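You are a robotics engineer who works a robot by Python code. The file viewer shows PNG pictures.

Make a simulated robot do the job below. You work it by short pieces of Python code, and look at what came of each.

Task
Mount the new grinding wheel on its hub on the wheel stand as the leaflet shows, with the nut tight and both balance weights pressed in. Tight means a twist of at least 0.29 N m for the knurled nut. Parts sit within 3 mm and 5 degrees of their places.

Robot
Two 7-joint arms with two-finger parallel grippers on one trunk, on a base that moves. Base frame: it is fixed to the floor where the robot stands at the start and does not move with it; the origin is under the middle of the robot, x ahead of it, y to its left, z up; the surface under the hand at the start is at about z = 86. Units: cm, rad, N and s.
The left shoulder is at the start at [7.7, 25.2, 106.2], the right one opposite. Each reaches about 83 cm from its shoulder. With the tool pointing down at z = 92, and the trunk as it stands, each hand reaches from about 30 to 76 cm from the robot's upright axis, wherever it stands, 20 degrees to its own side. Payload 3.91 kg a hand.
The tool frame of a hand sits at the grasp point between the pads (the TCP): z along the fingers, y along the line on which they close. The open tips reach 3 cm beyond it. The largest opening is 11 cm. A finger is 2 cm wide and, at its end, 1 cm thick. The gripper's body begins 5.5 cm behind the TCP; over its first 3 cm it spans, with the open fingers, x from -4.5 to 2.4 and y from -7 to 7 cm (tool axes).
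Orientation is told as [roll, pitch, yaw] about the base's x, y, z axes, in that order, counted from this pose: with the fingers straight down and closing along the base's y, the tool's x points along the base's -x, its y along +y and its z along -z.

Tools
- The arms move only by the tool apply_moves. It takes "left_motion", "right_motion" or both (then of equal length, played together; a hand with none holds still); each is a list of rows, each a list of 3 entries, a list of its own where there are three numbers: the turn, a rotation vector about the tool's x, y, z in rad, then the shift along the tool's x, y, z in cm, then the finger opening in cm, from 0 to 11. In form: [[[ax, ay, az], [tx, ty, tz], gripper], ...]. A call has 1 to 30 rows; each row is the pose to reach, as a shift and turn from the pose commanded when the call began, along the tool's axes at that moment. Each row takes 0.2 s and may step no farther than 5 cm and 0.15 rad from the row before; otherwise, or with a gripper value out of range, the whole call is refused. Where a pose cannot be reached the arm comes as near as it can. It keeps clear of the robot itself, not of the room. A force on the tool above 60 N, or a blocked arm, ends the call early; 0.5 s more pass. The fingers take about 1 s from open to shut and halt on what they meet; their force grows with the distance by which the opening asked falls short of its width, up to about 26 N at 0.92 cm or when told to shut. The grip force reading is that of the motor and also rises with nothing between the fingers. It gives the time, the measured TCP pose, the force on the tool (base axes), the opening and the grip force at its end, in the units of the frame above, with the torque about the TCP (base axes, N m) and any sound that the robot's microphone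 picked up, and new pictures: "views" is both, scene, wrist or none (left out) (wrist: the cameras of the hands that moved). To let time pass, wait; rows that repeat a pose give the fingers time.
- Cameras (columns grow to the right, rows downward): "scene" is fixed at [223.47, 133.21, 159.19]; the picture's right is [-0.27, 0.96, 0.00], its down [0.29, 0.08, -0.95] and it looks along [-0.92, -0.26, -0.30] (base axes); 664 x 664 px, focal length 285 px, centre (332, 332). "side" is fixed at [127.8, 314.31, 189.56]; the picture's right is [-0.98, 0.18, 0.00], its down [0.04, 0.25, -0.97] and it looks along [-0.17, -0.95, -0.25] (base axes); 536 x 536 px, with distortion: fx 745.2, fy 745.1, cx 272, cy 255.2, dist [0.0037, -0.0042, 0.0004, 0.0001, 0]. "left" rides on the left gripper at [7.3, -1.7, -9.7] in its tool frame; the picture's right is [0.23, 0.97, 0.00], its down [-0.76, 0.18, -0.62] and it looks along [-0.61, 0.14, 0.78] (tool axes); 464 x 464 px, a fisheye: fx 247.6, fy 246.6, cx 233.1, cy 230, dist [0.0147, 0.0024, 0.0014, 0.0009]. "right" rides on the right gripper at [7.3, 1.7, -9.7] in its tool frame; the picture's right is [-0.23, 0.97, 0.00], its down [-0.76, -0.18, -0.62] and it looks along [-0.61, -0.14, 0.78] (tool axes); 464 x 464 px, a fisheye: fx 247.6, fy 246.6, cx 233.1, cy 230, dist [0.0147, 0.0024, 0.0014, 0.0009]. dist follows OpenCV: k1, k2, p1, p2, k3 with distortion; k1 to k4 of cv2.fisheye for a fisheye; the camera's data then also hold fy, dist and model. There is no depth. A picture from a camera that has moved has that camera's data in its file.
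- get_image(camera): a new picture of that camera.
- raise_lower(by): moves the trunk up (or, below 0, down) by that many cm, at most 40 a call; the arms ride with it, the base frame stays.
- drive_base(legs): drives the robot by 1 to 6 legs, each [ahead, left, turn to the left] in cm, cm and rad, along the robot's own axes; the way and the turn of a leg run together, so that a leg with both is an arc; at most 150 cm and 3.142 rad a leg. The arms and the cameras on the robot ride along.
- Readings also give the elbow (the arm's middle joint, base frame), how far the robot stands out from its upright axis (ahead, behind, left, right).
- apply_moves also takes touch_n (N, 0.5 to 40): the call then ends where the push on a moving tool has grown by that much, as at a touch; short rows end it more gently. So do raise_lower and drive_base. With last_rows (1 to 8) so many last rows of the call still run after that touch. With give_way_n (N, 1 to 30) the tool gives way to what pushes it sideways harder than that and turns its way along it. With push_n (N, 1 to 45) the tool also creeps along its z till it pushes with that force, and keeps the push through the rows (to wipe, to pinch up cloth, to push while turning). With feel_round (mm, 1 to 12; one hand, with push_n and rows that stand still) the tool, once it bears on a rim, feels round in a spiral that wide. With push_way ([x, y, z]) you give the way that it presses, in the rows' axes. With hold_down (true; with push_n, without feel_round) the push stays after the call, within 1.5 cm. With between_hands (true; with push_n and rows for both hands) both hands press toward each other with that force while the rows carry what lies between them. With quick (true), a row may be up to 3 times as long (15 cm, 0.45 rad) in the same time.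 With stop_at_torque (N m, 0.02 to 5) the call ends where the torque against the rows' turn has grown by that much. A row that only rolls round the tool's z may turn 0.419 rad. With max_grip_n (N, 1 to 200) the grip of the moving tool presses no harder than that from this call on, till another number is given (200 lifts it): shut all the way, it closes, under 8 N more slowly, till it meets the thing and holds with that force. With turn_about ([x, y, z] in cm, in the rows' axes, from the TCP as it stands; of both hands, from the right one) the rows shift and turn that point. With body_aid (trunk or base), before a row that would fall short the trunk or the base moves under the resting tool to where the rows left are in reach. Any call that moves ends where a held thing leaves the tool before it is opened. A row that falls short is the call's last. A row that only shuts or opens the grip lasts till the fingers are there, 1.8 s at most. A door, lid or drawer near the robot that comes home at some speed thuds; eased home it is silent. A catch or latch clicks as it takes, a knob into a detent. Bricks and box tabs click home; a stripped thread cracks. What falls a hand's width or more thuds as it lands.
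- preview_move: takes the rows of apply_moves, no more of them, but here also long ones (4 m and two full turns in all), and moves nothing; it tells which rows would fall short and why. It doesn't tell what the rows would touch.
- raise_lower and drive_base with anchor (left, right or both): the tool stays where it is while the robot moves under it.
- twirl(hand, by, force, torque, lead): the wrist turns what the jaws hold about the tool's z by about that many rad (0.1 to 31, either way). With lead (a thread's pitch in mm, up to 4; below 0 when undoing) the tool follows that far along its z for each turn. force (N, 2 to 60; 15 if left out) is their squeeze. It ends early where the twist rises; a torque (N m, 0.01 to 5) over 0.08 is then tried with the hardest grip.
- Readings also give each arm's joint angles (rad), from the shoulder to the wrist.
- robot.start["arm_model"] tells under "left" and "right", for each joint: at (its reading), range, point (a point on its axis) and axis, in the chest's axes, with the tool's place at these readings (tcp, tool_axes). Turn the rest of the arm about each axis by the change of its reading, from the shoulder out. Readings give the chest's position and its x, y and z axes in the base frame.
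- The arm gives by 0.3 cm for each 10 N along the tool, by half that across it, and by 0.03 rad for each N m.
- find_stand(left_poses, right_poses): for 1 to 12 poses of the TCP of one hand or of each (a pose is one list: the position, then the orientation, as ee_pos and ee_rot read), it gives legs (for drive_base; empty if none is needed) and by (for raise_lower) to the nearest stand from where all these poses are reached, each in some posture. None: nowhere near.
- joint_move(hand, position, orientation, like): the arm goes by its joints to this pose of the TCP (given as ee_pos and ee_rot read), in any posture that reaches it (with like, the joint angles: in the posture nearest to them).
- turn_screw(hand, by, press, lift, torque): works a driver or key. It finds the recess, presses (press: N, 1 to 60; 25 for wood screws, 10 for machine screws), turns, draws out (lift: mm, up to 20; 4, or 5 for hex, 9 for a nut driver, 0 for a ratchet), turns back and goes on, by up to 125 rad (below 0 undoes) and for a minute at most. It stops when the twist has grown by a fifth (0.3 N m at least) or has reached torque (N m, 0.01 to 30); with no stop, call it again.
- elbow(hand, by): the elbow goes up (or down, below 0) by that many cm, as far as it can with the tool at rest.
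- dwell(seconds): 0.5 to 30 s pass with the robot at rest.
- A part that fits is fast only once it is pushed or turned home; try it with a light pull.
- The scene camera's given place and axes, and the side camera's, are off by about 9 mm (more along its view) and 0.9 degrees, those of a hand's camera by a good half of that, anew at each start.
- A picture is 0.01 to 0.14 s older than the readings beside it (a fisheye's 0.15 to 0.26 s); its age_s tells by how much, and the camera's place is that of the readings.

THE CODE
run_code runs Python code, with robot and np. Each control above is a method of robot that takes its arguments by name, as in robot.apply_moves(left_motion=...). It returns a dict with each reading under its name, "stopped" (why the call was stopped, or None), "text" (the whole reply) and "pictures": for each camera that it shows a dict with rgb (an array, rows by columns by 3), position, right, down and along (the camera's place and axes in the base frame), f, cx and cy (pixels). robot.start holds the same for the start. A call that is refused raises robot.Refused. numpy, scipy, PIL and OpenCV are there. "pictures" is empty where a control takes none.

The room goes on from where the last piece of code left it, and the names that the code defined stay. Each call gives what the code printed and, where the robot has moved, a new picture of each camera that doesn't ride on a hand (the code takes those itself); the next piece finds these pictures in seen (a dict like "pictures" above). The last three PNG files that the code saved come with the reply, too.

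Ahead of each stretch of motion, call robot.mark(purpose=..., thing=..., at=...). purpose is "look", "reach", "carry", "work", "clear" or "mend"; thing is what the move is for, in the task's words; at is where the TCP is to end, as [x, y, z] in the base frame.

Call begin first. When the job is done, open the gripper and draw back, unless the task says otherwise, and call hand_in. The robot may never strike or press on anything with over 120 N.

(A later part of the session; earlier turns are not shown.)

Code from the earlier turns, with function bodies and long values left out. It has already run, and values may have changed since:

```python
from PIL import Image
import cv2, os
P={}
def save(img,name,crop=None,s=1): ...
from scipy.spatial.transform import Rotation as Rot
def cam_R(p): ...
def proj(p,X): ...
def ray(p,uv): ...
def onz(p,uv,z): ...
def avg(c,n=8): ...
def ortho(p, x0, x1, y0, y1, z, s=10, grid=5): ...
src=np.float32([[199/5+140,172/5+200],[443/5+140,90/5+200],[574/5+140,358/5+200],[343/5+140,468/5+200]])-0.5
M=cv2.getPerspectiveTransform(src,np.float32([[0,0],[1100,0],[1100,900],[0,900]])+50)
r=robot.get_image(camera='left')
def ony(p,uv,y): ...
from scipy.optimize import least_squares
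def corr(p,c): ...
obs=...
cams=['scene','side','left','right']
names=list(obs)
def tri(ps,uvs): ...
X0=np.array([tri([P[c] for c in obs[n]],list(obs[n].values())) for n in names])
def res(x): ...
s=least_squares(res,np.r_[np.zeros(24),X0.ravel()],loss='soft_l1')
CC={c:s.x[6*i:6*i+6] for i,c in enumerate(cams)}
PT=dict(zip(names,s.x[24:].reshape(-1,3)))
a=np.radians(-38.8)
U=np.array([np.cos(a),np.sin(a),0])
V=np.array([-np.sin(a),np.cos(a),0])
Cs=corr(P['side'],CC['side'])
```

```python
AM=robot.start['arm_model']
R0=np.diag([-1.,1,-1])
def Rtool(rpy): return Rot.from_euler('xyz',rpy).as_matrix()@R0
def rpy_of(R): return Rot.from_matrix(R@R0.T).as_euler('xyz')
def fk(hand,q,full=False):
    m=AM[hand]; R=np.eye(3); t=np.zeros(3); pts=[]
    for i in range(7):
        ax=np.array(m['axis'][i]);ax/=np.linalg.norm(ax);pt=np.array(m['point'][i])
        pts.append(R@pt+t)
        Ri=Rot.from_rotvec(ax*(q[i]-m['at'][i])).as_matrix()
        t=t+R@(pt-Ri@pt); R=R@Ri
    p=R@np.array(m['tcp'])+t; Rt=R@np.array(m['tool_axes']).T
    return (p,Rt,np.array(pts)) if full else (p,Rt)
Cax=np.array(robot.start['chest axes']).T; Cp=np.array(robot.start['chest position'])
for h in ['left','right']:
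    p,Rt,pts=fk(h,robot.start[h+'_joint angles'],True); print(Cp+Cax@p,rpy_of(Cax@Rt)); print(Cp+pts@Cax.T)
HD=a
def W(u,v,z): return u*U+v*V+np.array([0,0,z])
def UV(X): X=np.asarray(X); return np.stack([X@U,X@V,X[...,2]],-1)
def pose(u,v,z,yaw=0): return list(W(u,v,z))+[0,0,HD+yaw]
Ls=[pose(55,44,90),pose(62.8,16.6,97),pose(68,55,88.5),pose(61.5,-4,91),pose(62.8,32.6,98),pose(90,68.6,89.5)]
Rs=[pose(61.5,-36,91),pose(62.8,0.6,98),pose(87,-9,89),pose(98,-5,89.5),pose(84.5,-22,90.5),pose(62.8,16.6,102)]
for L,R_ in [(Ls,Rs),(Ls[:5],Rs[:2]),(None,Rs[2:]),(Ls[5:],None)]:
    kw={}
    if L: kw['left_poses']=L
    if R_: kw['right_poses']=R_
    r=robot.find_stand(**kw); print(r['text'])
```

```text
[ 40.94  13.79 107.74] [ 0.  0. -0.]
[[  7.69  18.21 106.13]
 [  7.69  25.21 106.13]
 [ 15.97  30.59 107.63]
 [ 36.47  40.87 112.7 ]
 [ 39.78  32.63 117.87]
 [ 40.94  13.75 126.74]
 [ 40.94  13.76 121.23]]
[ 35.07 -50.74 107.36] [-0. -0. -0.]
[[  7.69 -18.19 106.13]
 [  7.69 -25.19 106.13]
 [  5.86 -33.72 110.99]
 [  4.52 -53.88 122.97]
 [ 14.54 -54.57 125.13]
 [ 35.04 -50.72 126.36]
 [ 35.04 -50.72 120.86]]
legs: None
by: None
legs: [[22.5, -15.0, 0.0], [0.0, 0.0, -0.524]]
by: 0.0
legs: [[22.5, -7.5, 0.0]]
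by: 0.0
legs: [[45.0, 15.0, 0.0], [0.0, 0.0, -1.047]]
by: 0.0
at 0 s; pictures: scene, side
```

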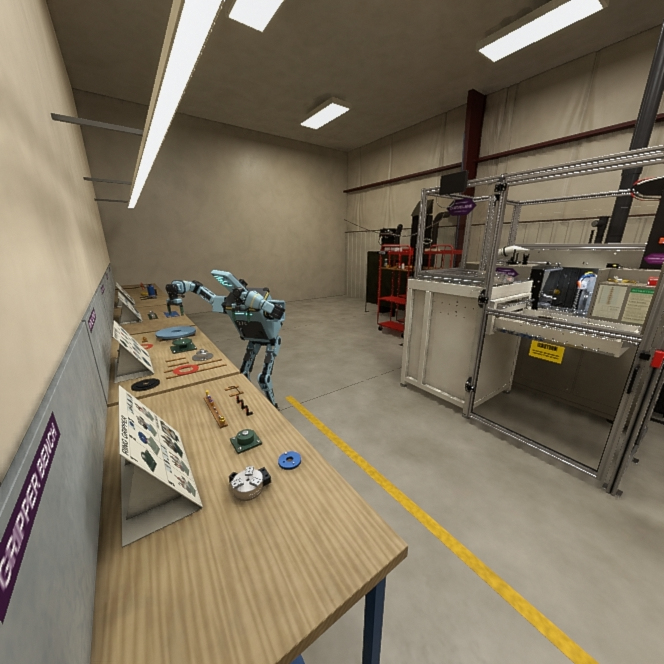

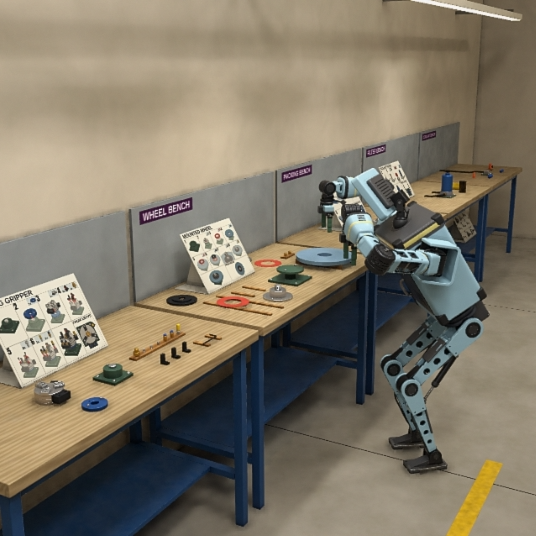

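```python
def rod(ax,th):
    K=np.array([[0,-ax[2],ax[1]],[ax[2],0,-ax[0]],[-ax[1],ax[0],0]]); return np.eye(3)+np.sin(th)*K+(1-np.cos(th))*K@K
MM={}
for h in AM:
    m=AM[h]; ax=np.array(m['axis']); ax/=np.linalg.norm(ax,axis=1)[:,None]
    uu,_,vv=np.linalg.svd(np.array(m['tool_axes']).T)
    MM[h]=dict(ax=ax,pt=np.array(m['point']),at=np.array(m['at']),rg=np.array(m['range']),tcp=np.array(m['tcp']),Rt=uu@vv)
def fkJ(h,q):
    m=MM[h];R=np.eye(3);t=np.zeros(3);pts=np.zeros((7,3));axs=np.zeros((7,3))
    for i in range(7):
        pts[i]=R@m['pt'][i]+t;axs[i]=R@m['ax'][i]
        Ri=rod(m['ax'][i],q[i]-m['at'][i]);t=t+R@(m['pt'][i]-Ri@m['pt'][i]);R=R@Ri
    p=R@m['tcp']+t
    J=np.vstack([np.cross(axs,p-pts).T,axs.T*20])
    return p,R@m['Rt'],J,pts
def ik(h,p,R,q0,n=60):
    q=np.array(q0,float);rg=MM[h]['rg']
    for it in range(n):
        pc,Rc,J,pts=fkJ(h,q)
        e=np.r_[p-pc,20*cv2.Rodrigues(R@Rc.T)[0].ravel()]
        Ji=J.T@np.linalg.inv(J@J.T+0.5*np.eye(6))
        lo=q-rg[:,0];hi=rg[:,1]-q
        g=np.exp(-lo/0.15)-np.exp(-hi/0.15)
        dq=Ji@e+(np.eye(7)-Ji@J)@g*(0.3 if it<n-8 else 0)
        dq*=min(1,0.4/np.abs(dq).max())
        q=np.clip(q+dq,rg[:,0],rg[:,1])
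    pc,Rc,J,pts=fkJ(h,q);e=np.r_[p-pc,20*cv2.Rodrigues(R@Rc.T)[0].ravel()]
    return q,np.linalg.norm(e),np.minimum(q-rg[:,0],rg[:,1]-q).min(),pts
def chk(h,stand,tgt,q0=None,dz=0):
    u0,v0,hd=stand; u,v,z,yaw=tgt
    Rz=Rot.from_euler('z',-hd).as_matrix()
    pr=Rz@np.array([u-u0,v-v0,z]); Rr=Rtool([0,0,yaw-hd])
    if q0 is None: q0=robot.start[h+'_joint angles']
    q,e,mg,pts=ik(h,Cax.T@(pr-Cp-[0,0,dz]),Cax.T@Rr,q0)
    return q,e,mg,Cp+Cax@pts[3]+[0,0,dz]
TL={'hub':(55,44,90,0),'hubup':(55,44,102,0),'stand':(62.8,16.6,102,0),'ring':(68,55,88.5,0),'wheelL':(61.5,-4,91,np.pi/2),'wheelL2':(61.5,-4,103,np.pi/2),'wheelLb':(61.5,-4,91,-np.pi/2),'wheelLb2':(61.5,-4,103,-np.pi/2),'wheelLs':(62.8,32.6,103,-np.pi/2),'flange':(90,68.6,89.5,0)}
TR={'wheelR':(61.5,-36,91,np.pi/2),'wheelR2':(61.5,-36,103,np.pi/2),'wheelRs':(62.8,0.6,103,np.pi/2),'ring2':(87,-9,89,0),'nut':(98,-5,89.5,0),'w':(84.5,-22,90.5,0),'top':(62.8,16.6,102,0),'top2':(62.8,16.6,106,0)}
for st in [(15,15,0),(22,15,0),(20,0,0)]:
    print(st)
    for h,T in [('left',TL),('right',TR)]:
        for n,t in T.items():
            q,e,mg,el=chk(h,st,t); print('  ',h,n,'err %.1f margin %.2f'%(e,mg),q,el)
```

```text
(15, 15, 0)
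   left hub err 0.0 margin 0.25 [ 2.19  1.18 -1.54  2.27 -1.5   1.62 -2.05] [ 23.16  54.81 107.17]
   left hubup err 0.0 margin 0.23 [ 2.6   1.12 -1.61  2.15 -1.19  1.77 -2.07] [ 23.15  53.84 113.76]
   left stand err 0.0 margin 0.40 [ 2.53  0.26 -1.63  1.6  -1.18  1.61 -1.8 ] [ 38.11  30.83 118.78]
   left ring err 0.0 margin 0.40 [ 2.14  1.11 -1.55  1.66 -1.56  1.61 -2.59] [ 25.31  53.6  106.41]
   left wheelL err 0.0 margin 0.04 [ 2.27 -0.37 -1.62  1.01 -1.41  1.56 -0.2 ] [ 37.46  10.52 109.99]
   left wheelL2 err 0.5 margin 0.00 [ 2.54 -0.4  -1.61  0.84 -1.16  1.67 -0.31] [ 34.77   9.45 117.74]
   left wheelLb err 6.7 margin 0.00 [ 2.19 -0.37 -1.51  1.01 -1.55  1.63 -3.  ] [ 37.65  10.52 108.02]
   left wheelLb2 err 8.7 margin 0.00 [ 2.38 -0.4  -1.32  0.84 -1.49  1.83 -3.  ] [ 36.1    9.53 114.12]
   left wheelLs err 9.4 margin 0.00 [ 2.13  0.62 -1.07  1.83 -1.43  2.01 -3.  ] [ 36.36  42.32 107.52]
   left flange err 13.2 margin 0.00 [ 2.17  0.43 -1.41  0.06 -1.78  1.58 -3.  ] [ 39.16  36.33 107.89]
   right wheelR err 0.0 margin 0.62 [ 0.05  1.95  0.35  1.7   1.87 -1.34 -1.32] [ 16.63 -55.79 116.15]
   right wheelR2 err 0.0 margin 0.46 [ 0.24  2.07  0.35  1.59  2.05 -1.55 -1.39] [ 15.77 -53.83 121.33]
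   right wheelRs err 0.0 margin 0.03 [-0.54  2.54  1.45  1.8   1.98 -1.63 -0.39] [ 33.72 -41.71 119.02]
   right ring2 err 17.1 margin 0.00 [-0.94  2.57  1.45  0.7   1.69 -1.56  0.39] [ 37.19 -40.81 107.76]
   right nut err 46.6 margin 0.00 [-1.15  2.57  1.01  0.03  2.28 -1.98 -0.27] [ 36.46 -41.18 100.35]
   right w err 5.9 margin 0.00 [-0.9   2.57  1.37  0.62  1.75 -1.57  0.13] [ 37.09 -40.84 108.87]
   right top err 16.6 margin 0.00 [-0.64  2.57  1.55  1.65  1.94 -1.6   1.43] [ 35.25 -40.79 116.8 ]
   right top2 err 17.1 margin 0.00 [-0.55  2.57  1.55  1.6   2.02 -1.63  1.4 ] [ 34.26 -40.79 119.05]
(22, 15, 0)
   left hub err 0.0 margin 0.01 [ 2.12  1.31 -1.44  2.51 -1.47  1.65 -1.94] [ 19.3   56.54 106.39]
   left hubup err 0.0 margin 0.14 [ 2.59  1.23 -1.48  2.37 -1.09  1.81 -1.94] [ 19.99  55.64 112.41]
   left stand err 0.0 margin 0.41 [ 2.54  0.3  -1.55  1.85 -1.16  1.6  -1.58] [ 37.73  32.25 118.96]
   left ring err 0.0 margin 0.38 [ 2.06  1.29 -1.45  1.94 -1.57  1.63 -2.49] [ 19.86  56.33 105.66]
   left wheelL err 0.0 margin 0.08 [ 2.3  -0.32 -1.61  1.3  -1.39  1.52  0.04] [ 37.91  11.81 111.03]
   left wheelL2 err 0.0 margin 0.07 [ 2.58 -0.33 -1.55  1.17 -1.13  1.62 -0.05] [ 35.12  11.44 119.36]
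   left wheelLb err 1.7 margin 0.00 [ 2.2  -0.32 -1.52  1.3  -1.52  1.62 -3.  ] [ 38.22  11.81 108.42]
   left wheelLb2 err 2.7 margin 0.00 [ 2.38 -0.36 -1.32  1.17 -1.42  1.81 -3.  ] [ 36.7   10.77 114.29]
   left wheelLs err 5.0 margin 0.00 [ 2.1   0.67 -0.99  2.08 -1.3   2.01 -3.  ] [ 35.39  43.89 106.81]
   left flange err 10.4 margin 0.00 [ 2.17  0.51 -1.56  0.14 -1.59  1.6  -3.  ] [ 38.23  38.72 107.38]
   right wheelR err 0.0 margin 0.55 [ 0.73  1.78 -0.21  1.94  1.75 -1.46 -1.25] [  9.55 -57.84 112.98]
   right wheelR2 err 0.0 margin 0.46 [ 0.68  2.04 -0.03  1.83  2.05 -1.54 -1.36] [  8.88 -54.87 121.44]
   right wheelRs err 0.0 margin 0.10 [-0.44  2.46  1.43  2.06  2.06 -1.57 -0.23] [ 31.36 -43.76 120.68]
   right ring2 err 3.6 margin 0.00 [-0.89  2.57  1.4   1.13  1.71 -1.51  0.6 ] [ 37.06 -40.83 109.17]
   right nut err 30.1 margin 0.00 [-0.95  2.57  1.45  0.44  1.71 -1.57  0.33] [ 37.2  -40.81 107.42]
   right w err 0.0 margin 0.18 [-0.72  2.39  1.15  1.2   1.85 -1.45  0.39] [ 33.11 -45.95 112.42]
   right top err 14.0 margin 0.00 [-0.57  2.57  1.56  1.86  2.   -1.54  1.61] [ 34.5  -40.79 118.56]
   right top2 err 14.2 margin 0.00 [-0.48  2.57  1.56  1.8   2.1  -1.56  1.56] [ 33.21 -40.79 121.02]
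(20, 0, 0)
   left hub err 0.0 margin 0.27 [ 1.79  1.66 -1.15  2.24 -1.5   1.62 -2.55] [  7.85  58.6  107.38]
   left hubup err 0.0 margin 0.02 [ 2.27  1.55 -1.2   2.13 -1.28  1.99 -2.49] [ 11.15  58.41 107.7 ]
   left stand err 0.0 margin 0.35 [ 2.56  0.73 -1.6   2.02 -1.17  1.66 -1.84] [ 32.05  45.28 117.11]
   left ring err 0.0 margin 0.03 [ 2.03  1.37 -1.41  1.54 -1.59  1.63 -2.97] [ 17.26  57.22 105.65]
   left wheelL err 0.0 margin 0.54 [ 2.33  0.14 -1.66  1.79 -1.39  1.47  0.06] [ 40.46  26.75 112.49]
   left wheelL2 err 0.0 margin 0.40 [ 2.55  0.13 -1.55  1.67 -1.15  1.6  -0.02] [ 38.16  26.61 119.78]
   left wheelLb err 1.1 margin 0.00 [ 2.18  0.14 -1.5   1.79 -1.51  1.64 -3.  ] [ 41.03  26.79 107.77]
   left wheelLb2 err 1.4 margin 0.00 [ 2.29  0.09 -1.26  1.67 -1.37  1.87 -3.  ] [ 40.53  25.31 112.35]
   left wheelLs err 14.5 margin 0.00 [ 2.05  1.06 -0.95  2.   -1.33  2.01 -3.  ] [ 26.05  53.13 106.38]
   left flange err 17.4 margin 0.12 [ 2.13  0.81 -1.31  0.43 -1.89  1.63 -2.88] [ 32.63  47.43 106.94]
   right wheelR err 0.0 margin 0.36 [ 0.01  2.02  0.49  2.15  1.84 -1.28 -0.8 ] [ 18.21 -54.53 118.18]
   right wheelR2 err 0.0 margin 0.47 [ 0.24  2.1   0.56  2.03  2.09 -1.51 -0.9 ] [ 15.86 -53.18 122.45]
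   right wheelRs err 13.5 margin 0.00 [-0.57  2.57  1.55  1.8   2.01 -1.57 -0.04] [ 34.45 -40.79 118.67]
   right ring2 err 20.8 margin 0.00 [-0.94  2.57  1.5   1.07  1.66 -1.55  0.83] [ 37.18 -40.8  107.89]
   right nut err 38.3 margin 0.00 [-0.95  2.57  1.49  0.68  1.67 -1.56  0.69] [ 37.2  -40.8  107.56]
   right w err 4.7 margin 0.00 [-0.87  2.57  1.42  1.16  1.71 -1.54  0.66] [ 37.01 -40.82 109.71]
   right top err 31.6 margin 0.00 [-0.6   2.57  1.56  1.67  1.97 -1.49  1.74] [ 34.81 -40.79 117.86]
   right top2 err 31.6 margin 0.00 [-0.51  2.57  1.56  1.61  2.07 -1.5   1.68] [ 33.64 -40.79 120.27]
at 0 s; pictures: none, as the robot has not moved
```

```python
LOG=[]
ST={'r':robot.start}
def upd(r,show=True):
    ST['r']=r; LOG.append({k:v for k,v in r.items() if k!='pictures'})
    if show: status()
    return r
def status():
    r=ST['r']; print('t',r['t'],'stopped:',r['stopped'])
    for h in ['left','right']:
        if h+'_ee_pos' not in r: continue
        rp=np.array(r[h+'_ee_rot'])-[0,0,HD]
        Rb=Rot.from_euler('z',-HD).as_matrix()
        e=np.degrees(rpy_of(Rb@Rtool(r[h+'_ee_rot'])))
        print(' ',h,'uvz',UV(np.array(r[h+'_ee_pos'])),'rpy',e,'w',r[h+'_grip_width'],'gf',r[h+'_grip_force'],'F',UV(np.array(r[h+'_wrist_force'])),'T',UV(np.array(r[h+'_wrist_torque'])),'q',np.array(r[h+'_joint angles']))
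    b=r['robot x, y, heading']; print('  base uv',UV(np.array([b[0],b[1],0]))[:2],'hd %.1f'%np.degrees(b[2]-HD),'chest z',r['chest position'][2])
    known=('t:','left_','right_','trunk travel','robot x','stands out','chest ')
    for l in r['text'].split('\n'):
        if not l.startswith(known): print('  >',l)
def leg_to(u,v,hd):
    b=ST['r']['robot x, y, heading']; d=(W(u,v,0)-[b[0],b[1],0])[:2]; th=HD+hd-b[2]
    A=b[2]+th/2; Rm=np.array([[np.cos(A),np.sin(A)],[-np.sin(A),np.cos(A)]])
    al=Rm@d/np.sinc(th/2/np.pi)
    return [float(al[0]),float(al[1]),float(th)]
P0={c:dict(P[c]) for c in P}
leg=leg_to(20,2,0); print(leg)
robot.mark(purpose='reach',thing='hub',at=[float(x) for x in W(60.9,15.8,107.9)])
r=upd(robot.drive_base(legs=[leg]))
V1={c:avg(c,10) for c in ['left','right']}
save(V1['left']['rgb'],'left.png',None,2);save(V1['right']['rgb'],'right.png',None,2)
```

```text
[19.7146644597358, -4.698252145841976, -0.6791877497737998]
t 2.3 stopped: None
  left uvz [ 60.67  16.73 107.73] rpy [0.  0.  1.1] w 11.0 gf 0.0 F [-0.4  -0.45  0.4 ] T [-0.03  0.    0.  ] q [ 2.31  0.57 -1.11  1.96 -1.19  2.01 -1.63]
  right uvz [ 56.05 -47.88 107.44] rpy [0.   0.   0.81] w 11.0 gf 0.1 F [-0.26 -0.47 -0.4 ] T [0.01 0.01 0.01] q [ 0.92  2.12 -0.16  1.89  2.13 -1.63  0.19]
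  base uv [20.09  2.77] hd 1.0 chest z 107.3
at 2 s; pictures: scene, side, left.png, right.png
```

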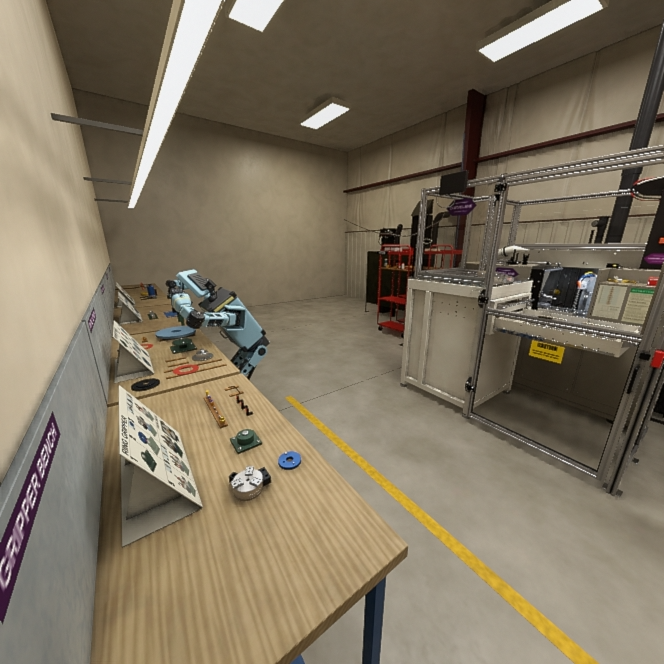

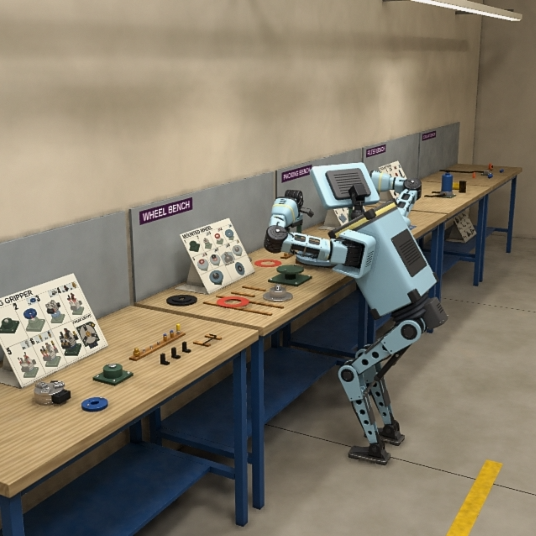

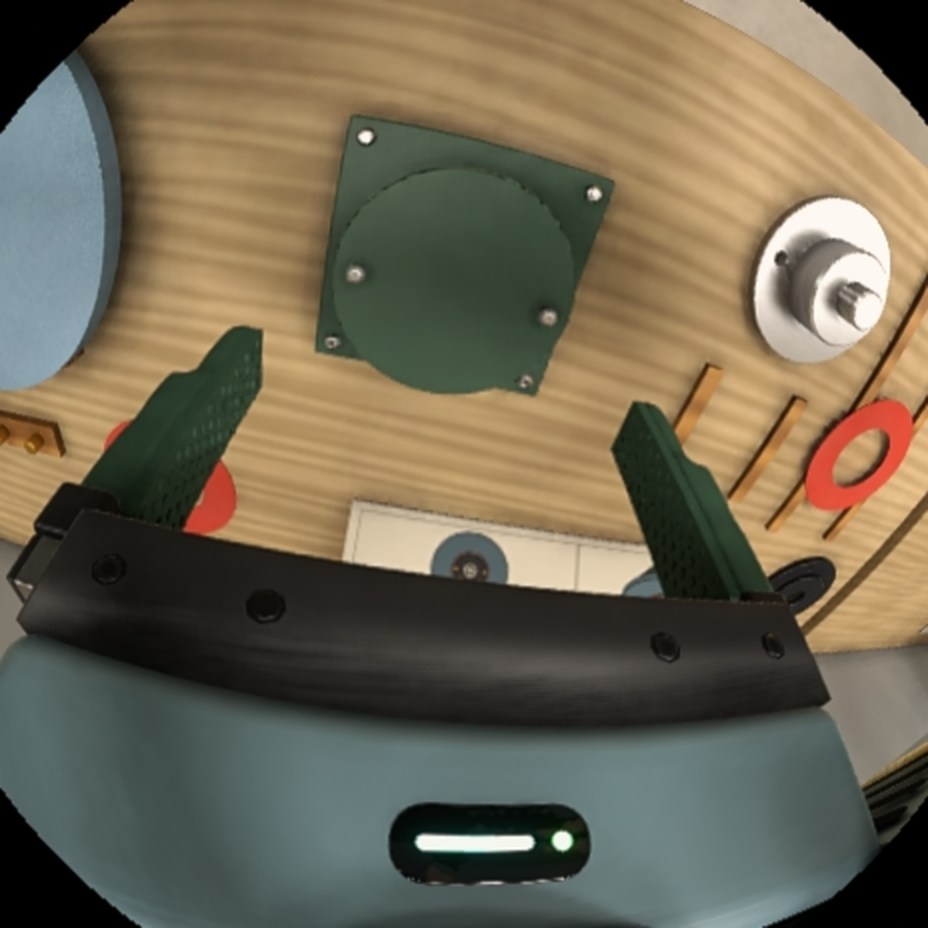

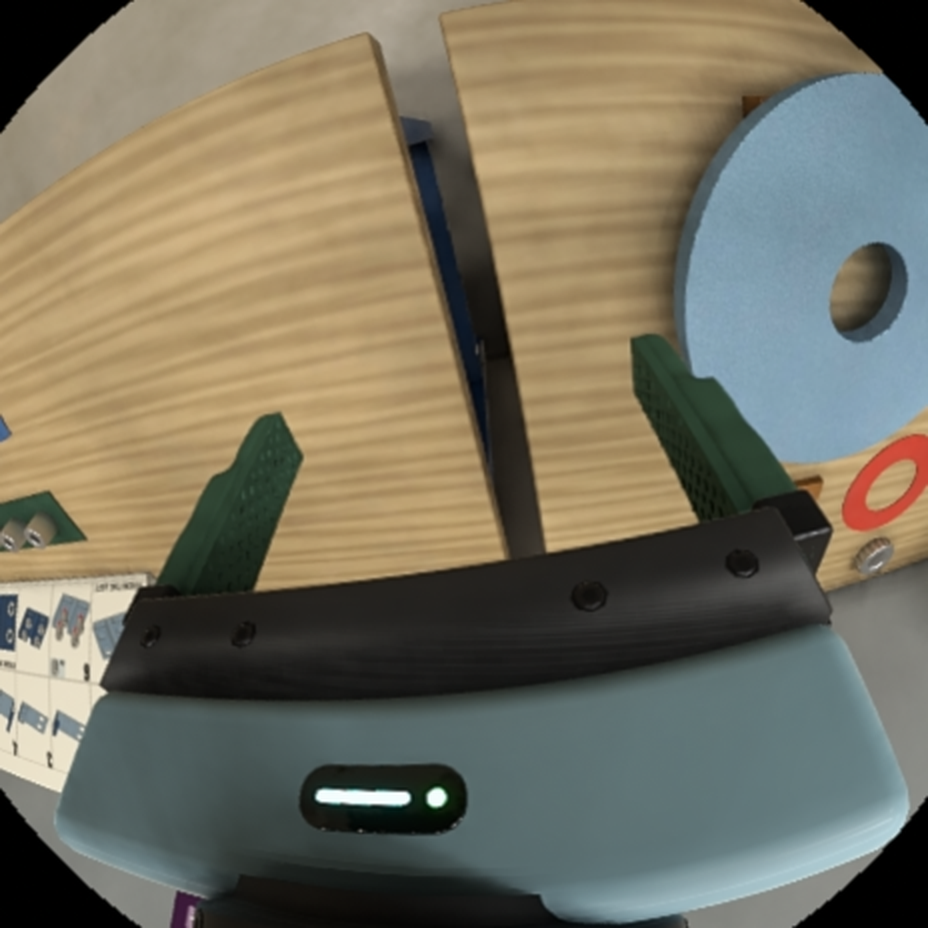

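```python
def orth(p,u0,u1,v0,v1,z,s=10,grid=5):
    us=u1-(np.arange(int((u1-u0)*s))+0.5)/s; vs=v1-(np.arange(int((v1-v0)*s))+0.5)/s
    A,B=np.meshgrid(us,vs,indexing='ij')
    X=A[...,None]*U+B[...,None]*V+np.array([0,0,z])
    uv=(proj(p,X)-0.5).astype(np.float32)
    im=cv2.remap(p['rgb'],uv[...,0],uv[...,1],cv2.INTER_CUBIC)
    if grid:
        ov=im.copy()
        gu=np.arange(np.ceil(u0/grid)*grid,u1,grid);gv=np.arange(np.ceil(v0/grid)*grid,v1,grid)
        for x in gu: r=int((u1-x)*s); cv2.line(ov,(0,r),(im.shape[1],r),(0,255,255),1)
        for y in gv: c=int((v1-y)*s); cv2.line(ov,(c,0),(c,im.shape[0]),(0,255,255),1)
        im=cv2.addWeighted(im,0.75,ov,0.25,0)
        for x in gu: cv2.putText(im,'%g'%x,(2,int((u1-x)*s)-2),0,0.45,(0,0,255),1)
        for y in gv: cv2.putText(im,'%g'%y,(int((v1-y)*s)+2,12),0,0.45,(0,0,255),1)
    return im
def zoom(p,crop,s,name=None,gam=1):
    x0,y0,x1,y1=crop
    im=p['rgb'] if isinstance(p,dict) else p
    if gam!=1: im=(255*(im/255.)**gam).astype(np.uint8)
    im=np.array(Image.fromarray(im).crop(crop).resize((int((x1-x0)*s),int((y1-y0)*s)),Image.BICUBIC))
    st=10 if s>=5 else 20
    for x in range(int(np.ceil(x0/st)*st),x1,st):
        cv2.line(im,(int((x-x0)*s),0),(int((x-x0)*s),8),(0,0,255),1);cv2.putText(im,str(x),(int((x-x0)*s)+2,18),0,0.4,(0,0,255),1)
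    for y in range(int(np.ceil(y0/st)*st),y1,st):
        cv2.line(im,(0,int((y-y0)*s)),(8,int((y-y0)*s)),(0,0,255),1);cv2.putText(im,str(y),(10,int((y-y0)*s)+4),0,0.4,(0,0,255),1)
    if name: save(im,name)
    return im
zoom(V1['left'],(150,50,320,210),6,'a.png')
zoom(V1['left'],(330,90,464,320),5,'b.png')
zoom(V1['left'],(195,245,275,300),12,'c.png')
```

```text
at 2 s; pictures: a.png, b.png, c.png
```

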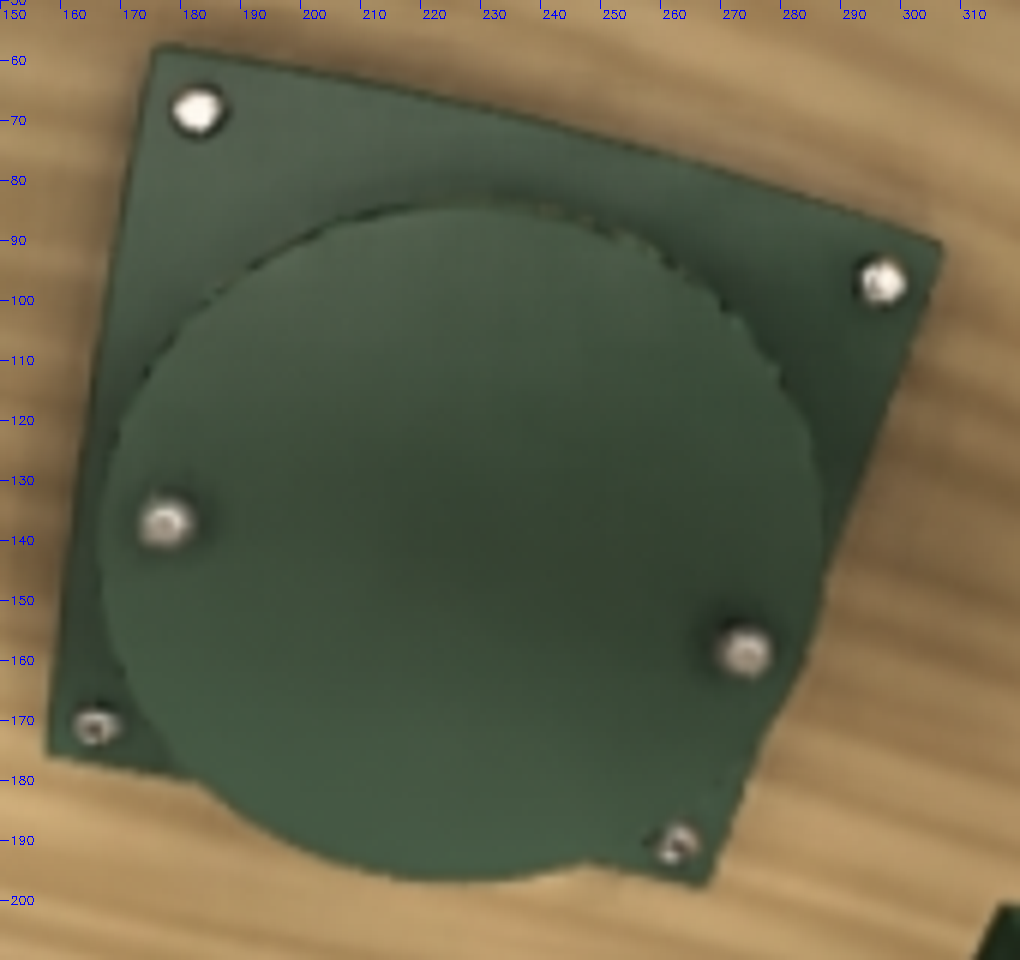

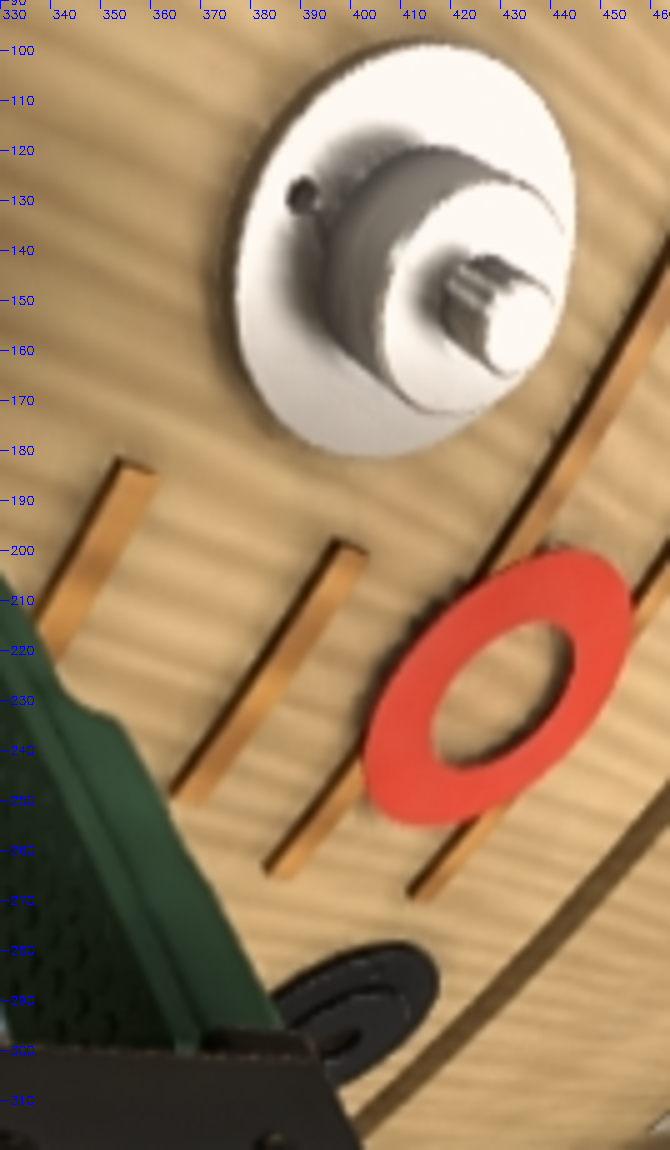

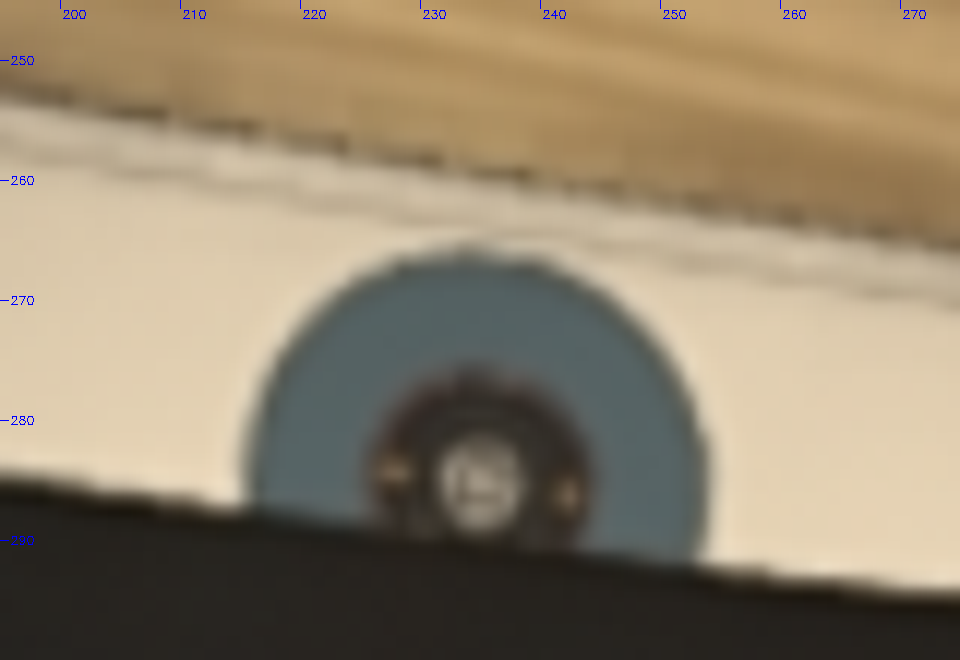

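```python
np.set_printoptions(precision=3,suppress=True,linewidth=170)
def meas(h,r=None):
    r=r or ST['r']; return np.array(r[h+'_ee_pos'],float),Rtool(r[h+'_ee_rot'])
def measfk(h,r=None):
    r=r or ST['r']; p,R,_,_=fkJ(h,np.array(r[h+'_joint angles'])); C=np.array(r['chest axes']).T
    return np.array(r['chest position'])+C@p,C@R
for r_,VV in [(robot.start,P0),(ST['r'],V1)]:
    for h in ['left','right']:
        p,R=meas(h,r_); print(h,R.T@(VV[h]['position']-p),(cam_R(VV[h])@R).ravel(),'fk-meas',measfk(h,r_)[0]-p)
print(robot.start['pictures'].keys())
for h in ['left','right']:
    print([robot.get_image(camera=h)['pictures'][h]['position'] for i in range(2)])
```

```text
left [ 7.061 -1.893 -9.591] [ 0.228  0.974 -0.002 -0.761  0.177 -0.625 -0.608  0.144  0.781] fk-meas [ 0.071 -0.005 -0.13 ]
right [ 7.194  1.686 -9.705] [-0.226  0.974 -0.001 -0.763 -0.178 -0.622 -0.606 -0.14   0.783] fk-meas [ 0.016  0.01  -0.097]
left [ 7.093 -1.615 -9.77 ] [ 0.227  0.974  0.    -0.762  0.178 -0.623 -0.607  0.141  0.782] fk-meas [0.024 0.012 0.119]
right [ 7.348  1.773 -9.88 ] [-0.225  0.974 -0.001 -0.76  -0.176 -0.626 -0.61  -0.141  0.78 ] fk-meas [-0.058  0.07   0.037]
dict_keys(['scene', 'right', 'left', 'side'])
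[array([ 51.17, -21.92, 117.5 ]), array([ 51.17, -21.92, 117.5 ])]
[array([  8.98, -66.52, 117.32]), array([  8.98, -66.52, 117.32])]
at 2 s; pictures: none, as the robot has not moved
```

```python
from scipy.spatial.transform import Slerp
RB=Rot.from_euler('z',HD).as_matrix()
def RT(yaw=0,pitch=0,roll=0):
    # bench axes, degrees; pitch>0 : fingers point ahead (along the hand's yaw)
    return RB@Rot.from_euler('xyz',[roll,-pitch,yaw],degrees=True).as_matrix()@R0
def orthon(M):
    uu,_,vv=np.linalg.svd(M);return uu@vv
MNT={'left':(np.array([7.25,-1.7,-9.7]),orthon(np.array([[0.227,0.974,0],[-0.761,0.177,-0.624],[-0.608,0.142,0.781]]))),
     'right':(np.array([7.25,1.7,-9.7]),orthon(np.array([[-0.227,0.974,0],[-0.761,-0.177,-0.624],[-0.608,-0.142,0.781]])))}
def fused(h,pic=None,r=None):
    pic=pic or robot.get_image(camera=h)['pictures'][h]
    p1,R1=meas(h,r);p2,R2=measfk(h,r)
    R3=orthon(cam_R(pic).T@MNT[h][1]); R=orthon(R1+R2+R3)
    p3=pic['position']-R@MNT[h][0]
    return (p1+p2+p3)/3,R
CMD={h:fused(h) for h in ['left','right']}
GR={'left':11.0,'right':11.0}
def dense(start,wps,blend=4.0):
    # returns dense arrays of pos, rotvec (rel. to start), grip
    p0,Rs,g0=start
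    K=[np.r_[p0,0,0,0,g0]]
    for p,R,g in wps: K.append(np.r_[p,Rot.from_matrix(R@Rs.T).as_rotvec(),g])
    K=np.array(K)
    dist=lambda a_,b_: max(np.linalg.norm(a_[:3]-b_[:3]),np.linalg.norm(a_[3:6]-b_[3:6])*30,abs(a_[6]-b_[6])*0.5,1e-6)
    out=[K[0]]
    for i in range(1,len(K)):
        if i<len(K)-1:
            d1=dist(K[i-1],K[i]);d2=dist(K[i],K[i+1])
            A=K[i]+(K[i-1]-K[i])*min(0.5,blend/d1);B=K[i]+(K[i+1]-K[i])*min(0.5,blend/d2)
            out+=list(np.linspace(out[-1],A,20)[1:])
            out+=[(1-t)**2*A+2*t*(1-t)*K[i]+t*t*B for t in np.linspace(0,1,20)[1:]]
        else: out+=list(np.linspace(out[-1],K[i],20)[1:])
    out=np.array(out); s=np.r_[0,np.cumsum([dist(out[i],out[i+1]) for i in range(len(out)-1)])]
    return out,s
def mkrows(plan,step=3.8,n=None,blend=4.0,ease=True,hold=0):
    D={h:dense((CMD[h][0],CMD[h][1],GR[h]),w,blend) for h,w in plan.items()}
    L=max(s[-1] for o,s in D.values())
    if n is None: n=max(1,int(np.ceil(L/step))+(2 if ease and L>step*0.5 else 0))
    w=np.ones(n)
    if ease and n>=3:
        w[0]=0.45;w[-1]=0.3
        if n>=5: w[1]=0.85;w[-2]=0.65
    f=np.cumsum(w)/w.sum(); rows={}
    for h,(o,s) in D.items():
        p0,Rs=CMD[h]; rr=[]
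        for x in f:
            k=np.array([np.interp(x*s[-1],s,o[:,j]) for j in range(7)])
            rr.append([[float(v) for v in Rs.T@k[3:6]],[float(v) for v in Rs.T@(k[:3]-p0)],float(np.clip(k[6],0,11))])
        rows[h+'_motion']=rr+[rr[-1]]*hold
    return rows
def preview(plan,**kw):
    r=robot.preview_move(**mkrows(plan,**kw)); print(r['text'])
def run(rows,show=True,trust=0.5,**kw):
    kw.setdefault('views','none')
    r=robot.apply_moves(**rows,**kw); upd(r,show)
    for k,rr in rows.items():
        h=k.split('_')[0]; p0,Rs=CMD[h]
        pt=p0+Rs@np.array(rr[-1][1]); Rt_=Rs@Rot.from_rotvec(rr[-1][0]).as_matrix(); GR[h]=rr[-1][2]
        pm,Rm=fused(h)
        if show: print('  ',h,'fused',UV(pm),'minus aim',UV(pm-pt),'rot deg',np.degrees(UV(Rot.from_matrix(Rm@Rt_.T).as_rotvec())))
        if r['stopped'] or np.linalg.norm(pm-pt)>0.6 or 'push_n' in kw or 'give_way_n' in kw: CMD[h]=(pm,Rm)
        else: CMD[h]=(trust*pt+(1-trust)*pm,orthon(trust*Rt_+(1-trust)*Rm))
    return r
def go(plan,step=3.8,n=None,blend=4.0,ease=True,hold=0,**kw):
    return run(mkrows(plan,step,n,blend,ease,hold),**kw)
def mark(purpose,thing,X): robot.mark(purpose=purpose,thing=thing,at=[round(float(x),2) for x in X])
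VIEWS={}
def snap(h,name,n=10):
    p=avg(h,n); p['cam']=h
    if h in ('left','right'):
        pt,Rt_=fused(h,p); p['tcp']=pt;p['Rt']=Rt_
        p['position']=pt+Rt_@MNT[h][0]; p['right'],p['down'],p['along']=MNT[h][1]@Rt_.T
        p['w']=ST['r'][h+'_grip_width']
    VIEWS[name]=p; return p
for h in ['left','right']:
    p=dict(P0[h]);p['cam']=h;pt,Rt_=fused(h,p,robot.start);p['tcp']=pt;p['Rt']=Rt_
    p['position']=pt+Rt_@MNT[h][0]; p['right'],p['down'],p['along']=MNT[h][1]@Rt_.T
    VIEWS[h[0].upper()+'0']=p
    snap(h,h[0].upper()+'1')
for c in ['side','scene']:
    VIEWS[c]=dict(P0[c],cam=c)
plan={'left':[(W(76,31,105),RT(0,42),11)]}
preview(plan)
# what would it see
def simcam(h,p,R):
    q=dict(VIEWS[h[0].upper()+'1']);q['position']=p+R@MNT[h][0];q['right'],q['down'],q['along']=MNT[h][1]@R.T;return q
for pp,RR in [(W(76,31,105),RT(0,42)),(W(76,31,106),RT(0,50)),(W(78,31,107),RT(0,50))]:
    q=simcam('left',pp,RR)
    print(proj(q,np.array([W(85,54.7,86.5),W(85,13.2,86.5),W(100,54.6,112.3),W(100,13.3,112.3),W(92,18,100),W(90,68,87)])))
```

```text
every row is in reach
[[406.994 139.695]
 [ 96.842  60.266]
 [338.742 316.089]
 [ 82.198 278.843]
 [110.421 187.792]
 [435.12  179.552]]
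[[418.289 119.087]
 [ 98.401  32.274]
 [340.321 290.407]
 [ 88.708 250.344]
 [115.348 160.451]
 [444.625 160.928]]
[[427.929 107.818]
 [ 96.985  14.682]
 [347.925 286.993]
 [ 84.067 244.467]
 [112.276 147.192]
 [452.955 153.261]]
at 2 s; pictures: scene, side
```

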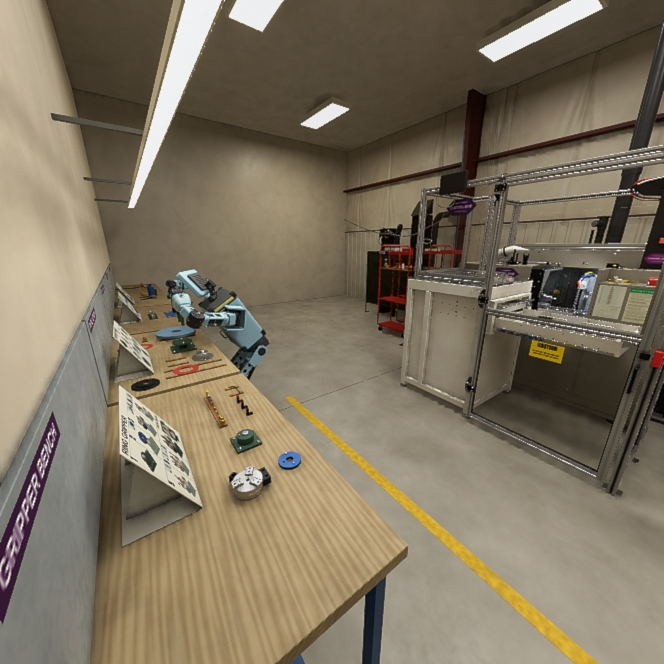

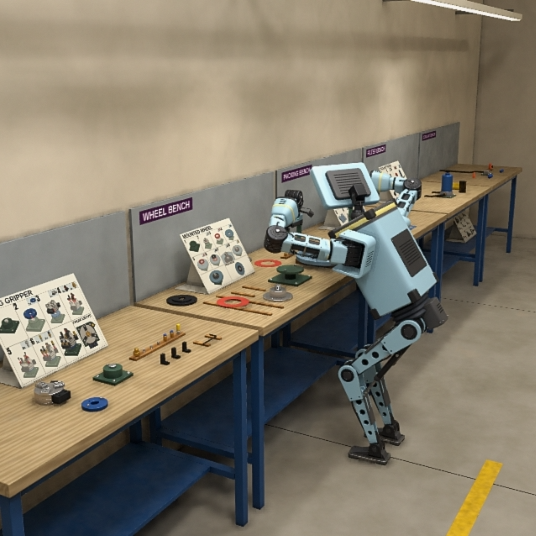

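```python
pp,RR=W(75,27,106),RT(0,54)
q=simcam('left',pp,RR)
print(proj(q,np.array([W(85,54.7,86.5),W(85,13.2,86.5),W(100,54.6,112.3),W(100,13.3,112.3),W(92,18,100),W(90,68,87)])))
mark('look','leaflet',pp)
go({'left':[(pp,RR,11)]})
p=snap('left','L2',16)
im=np.ascontiguousarray(p['rgb'][::-1,::-1]);save(im,'a.png',None,2.4)
```

```text
[[437.042 125.292]
 [131.103  26.477]
 [355.533 281.169]
 [116.794 243.516]
 [149.715 157.138]
 [457.07  162.638]]
t 4.8 stopped: None
  left uvz [ 75.105  26.935 106.12 ] rpy [ -0.458 -54.03    0.297] w 11.0 gf 0.2 F [-0.11   0.296  0.7  ] T [-0.013  0.016 -0.02 ] q [ 2.288  0.993 -1.37   2.206 -2.18   1.429 -1.939]
  right uvz [ 56.099 -47.91  107.43 ] rpy [0.    0.    0.813] w 11.0 gf 0.1 F [-0.266  0.171 -0.7  ] T [0.017 0.027 0.   ] q [ 0.922  2.115 -0.161  1.887  2.129 -1.627  0.188]
  base uv [20.124  2.771] hd 1.0 chest z 107.32
  > left joints allow a turn about the tool's z of: [1.222, -5.585]
   left fused [ 75.088  26.936 106.047] minus aim [ 0.088 -0.064  0.047] rot deg [-0.292  0.058 -0.024]
at 5 s; pictures: scene, side, a.png
```

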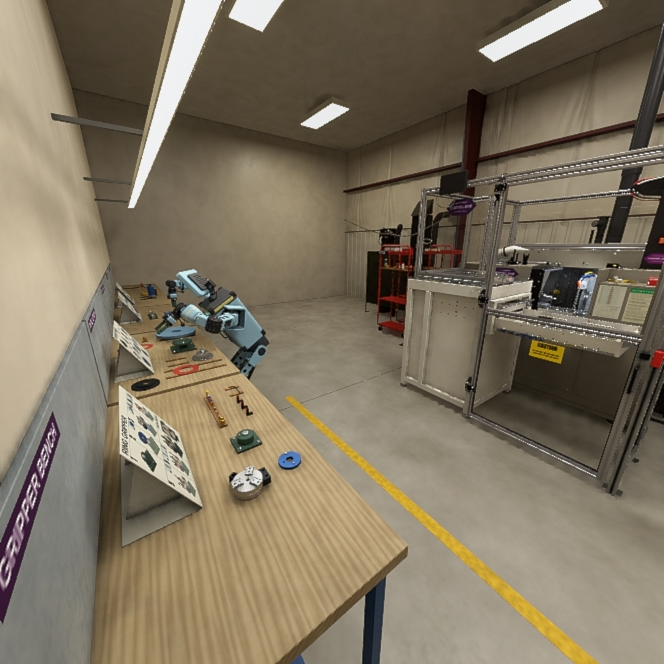

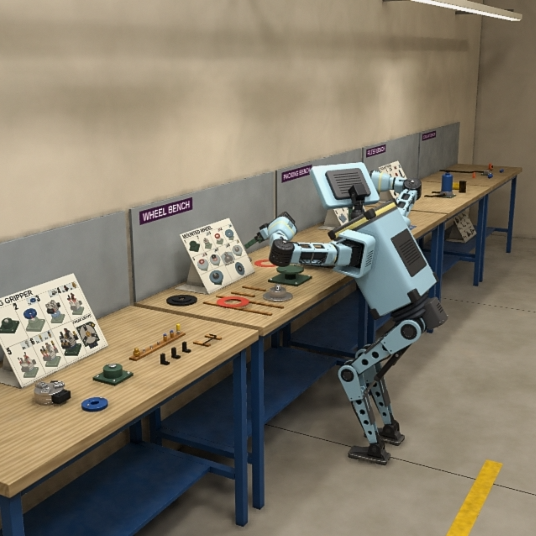

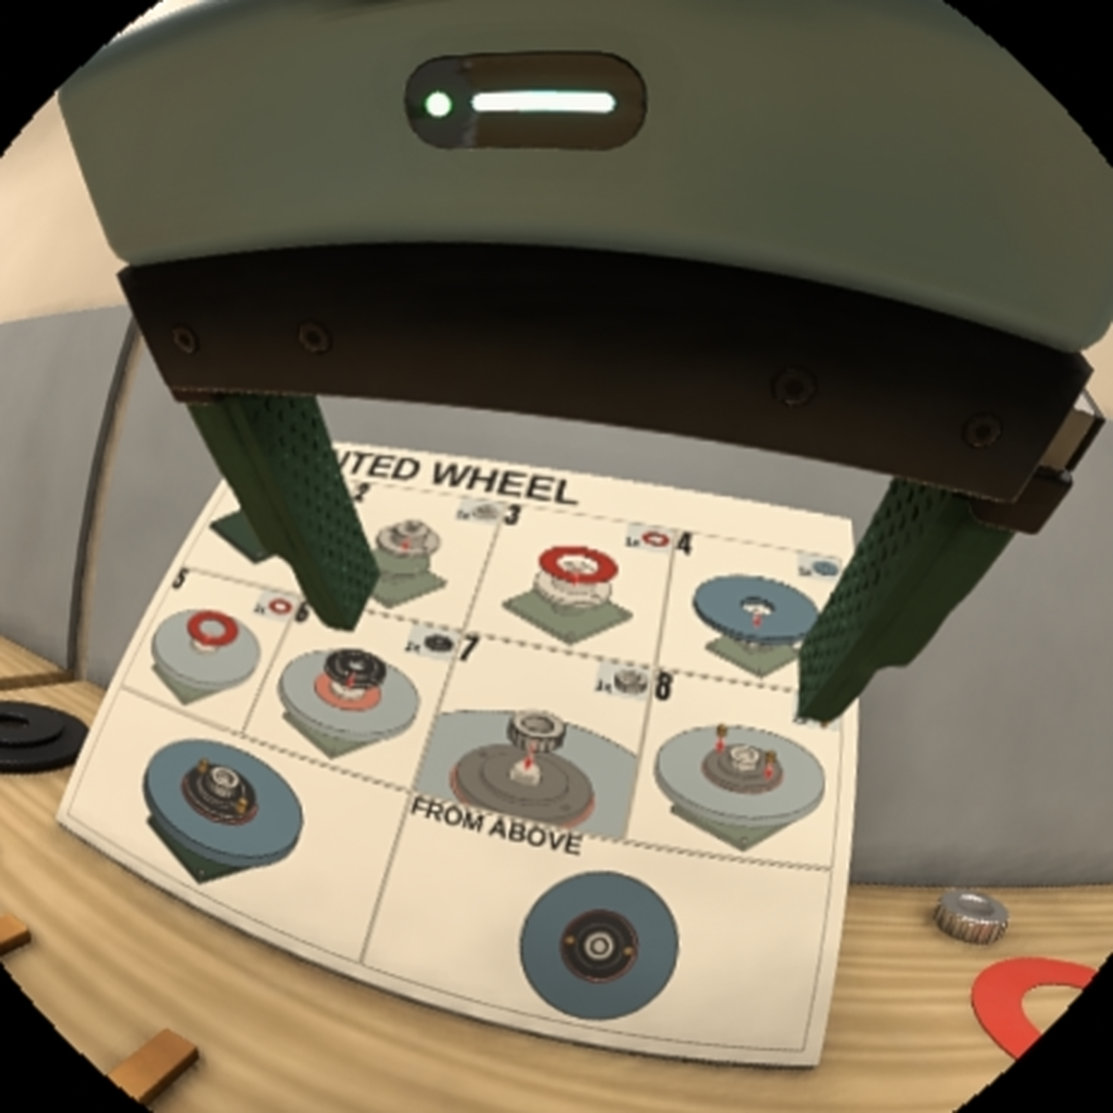

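```python
def plane_view(p,O,A,B,w,h):
    a_,b_=np.meshgrid((np.arange(w)+.5)/w,(np.arange(h)+.5)/h)
    X=O+a_[...,None]*A+b_[...,None]*B
    uv=(proj(p,X)-0.5).astype(np.float32)
    return cv2.remap(p['rgb'],uv[...,0],uv[...,1],cv2.INTER_LANCZOS4)
p=snap('left','L2',40)
O=W(100.3,55.5,112.8);A=W(0,-43,0);B=W(-15.8,0,-27)
im=plane_view(p,O,A,B,2400,1750)
save(im,'a.png',None,0.55)
save(im,'b.png',(1150,650,2400,1750),1)
save(im,'c.png',(100,650,1250,1750),1)
```

```text
at 5 s; pictures: a.png, b.png, c.png
```

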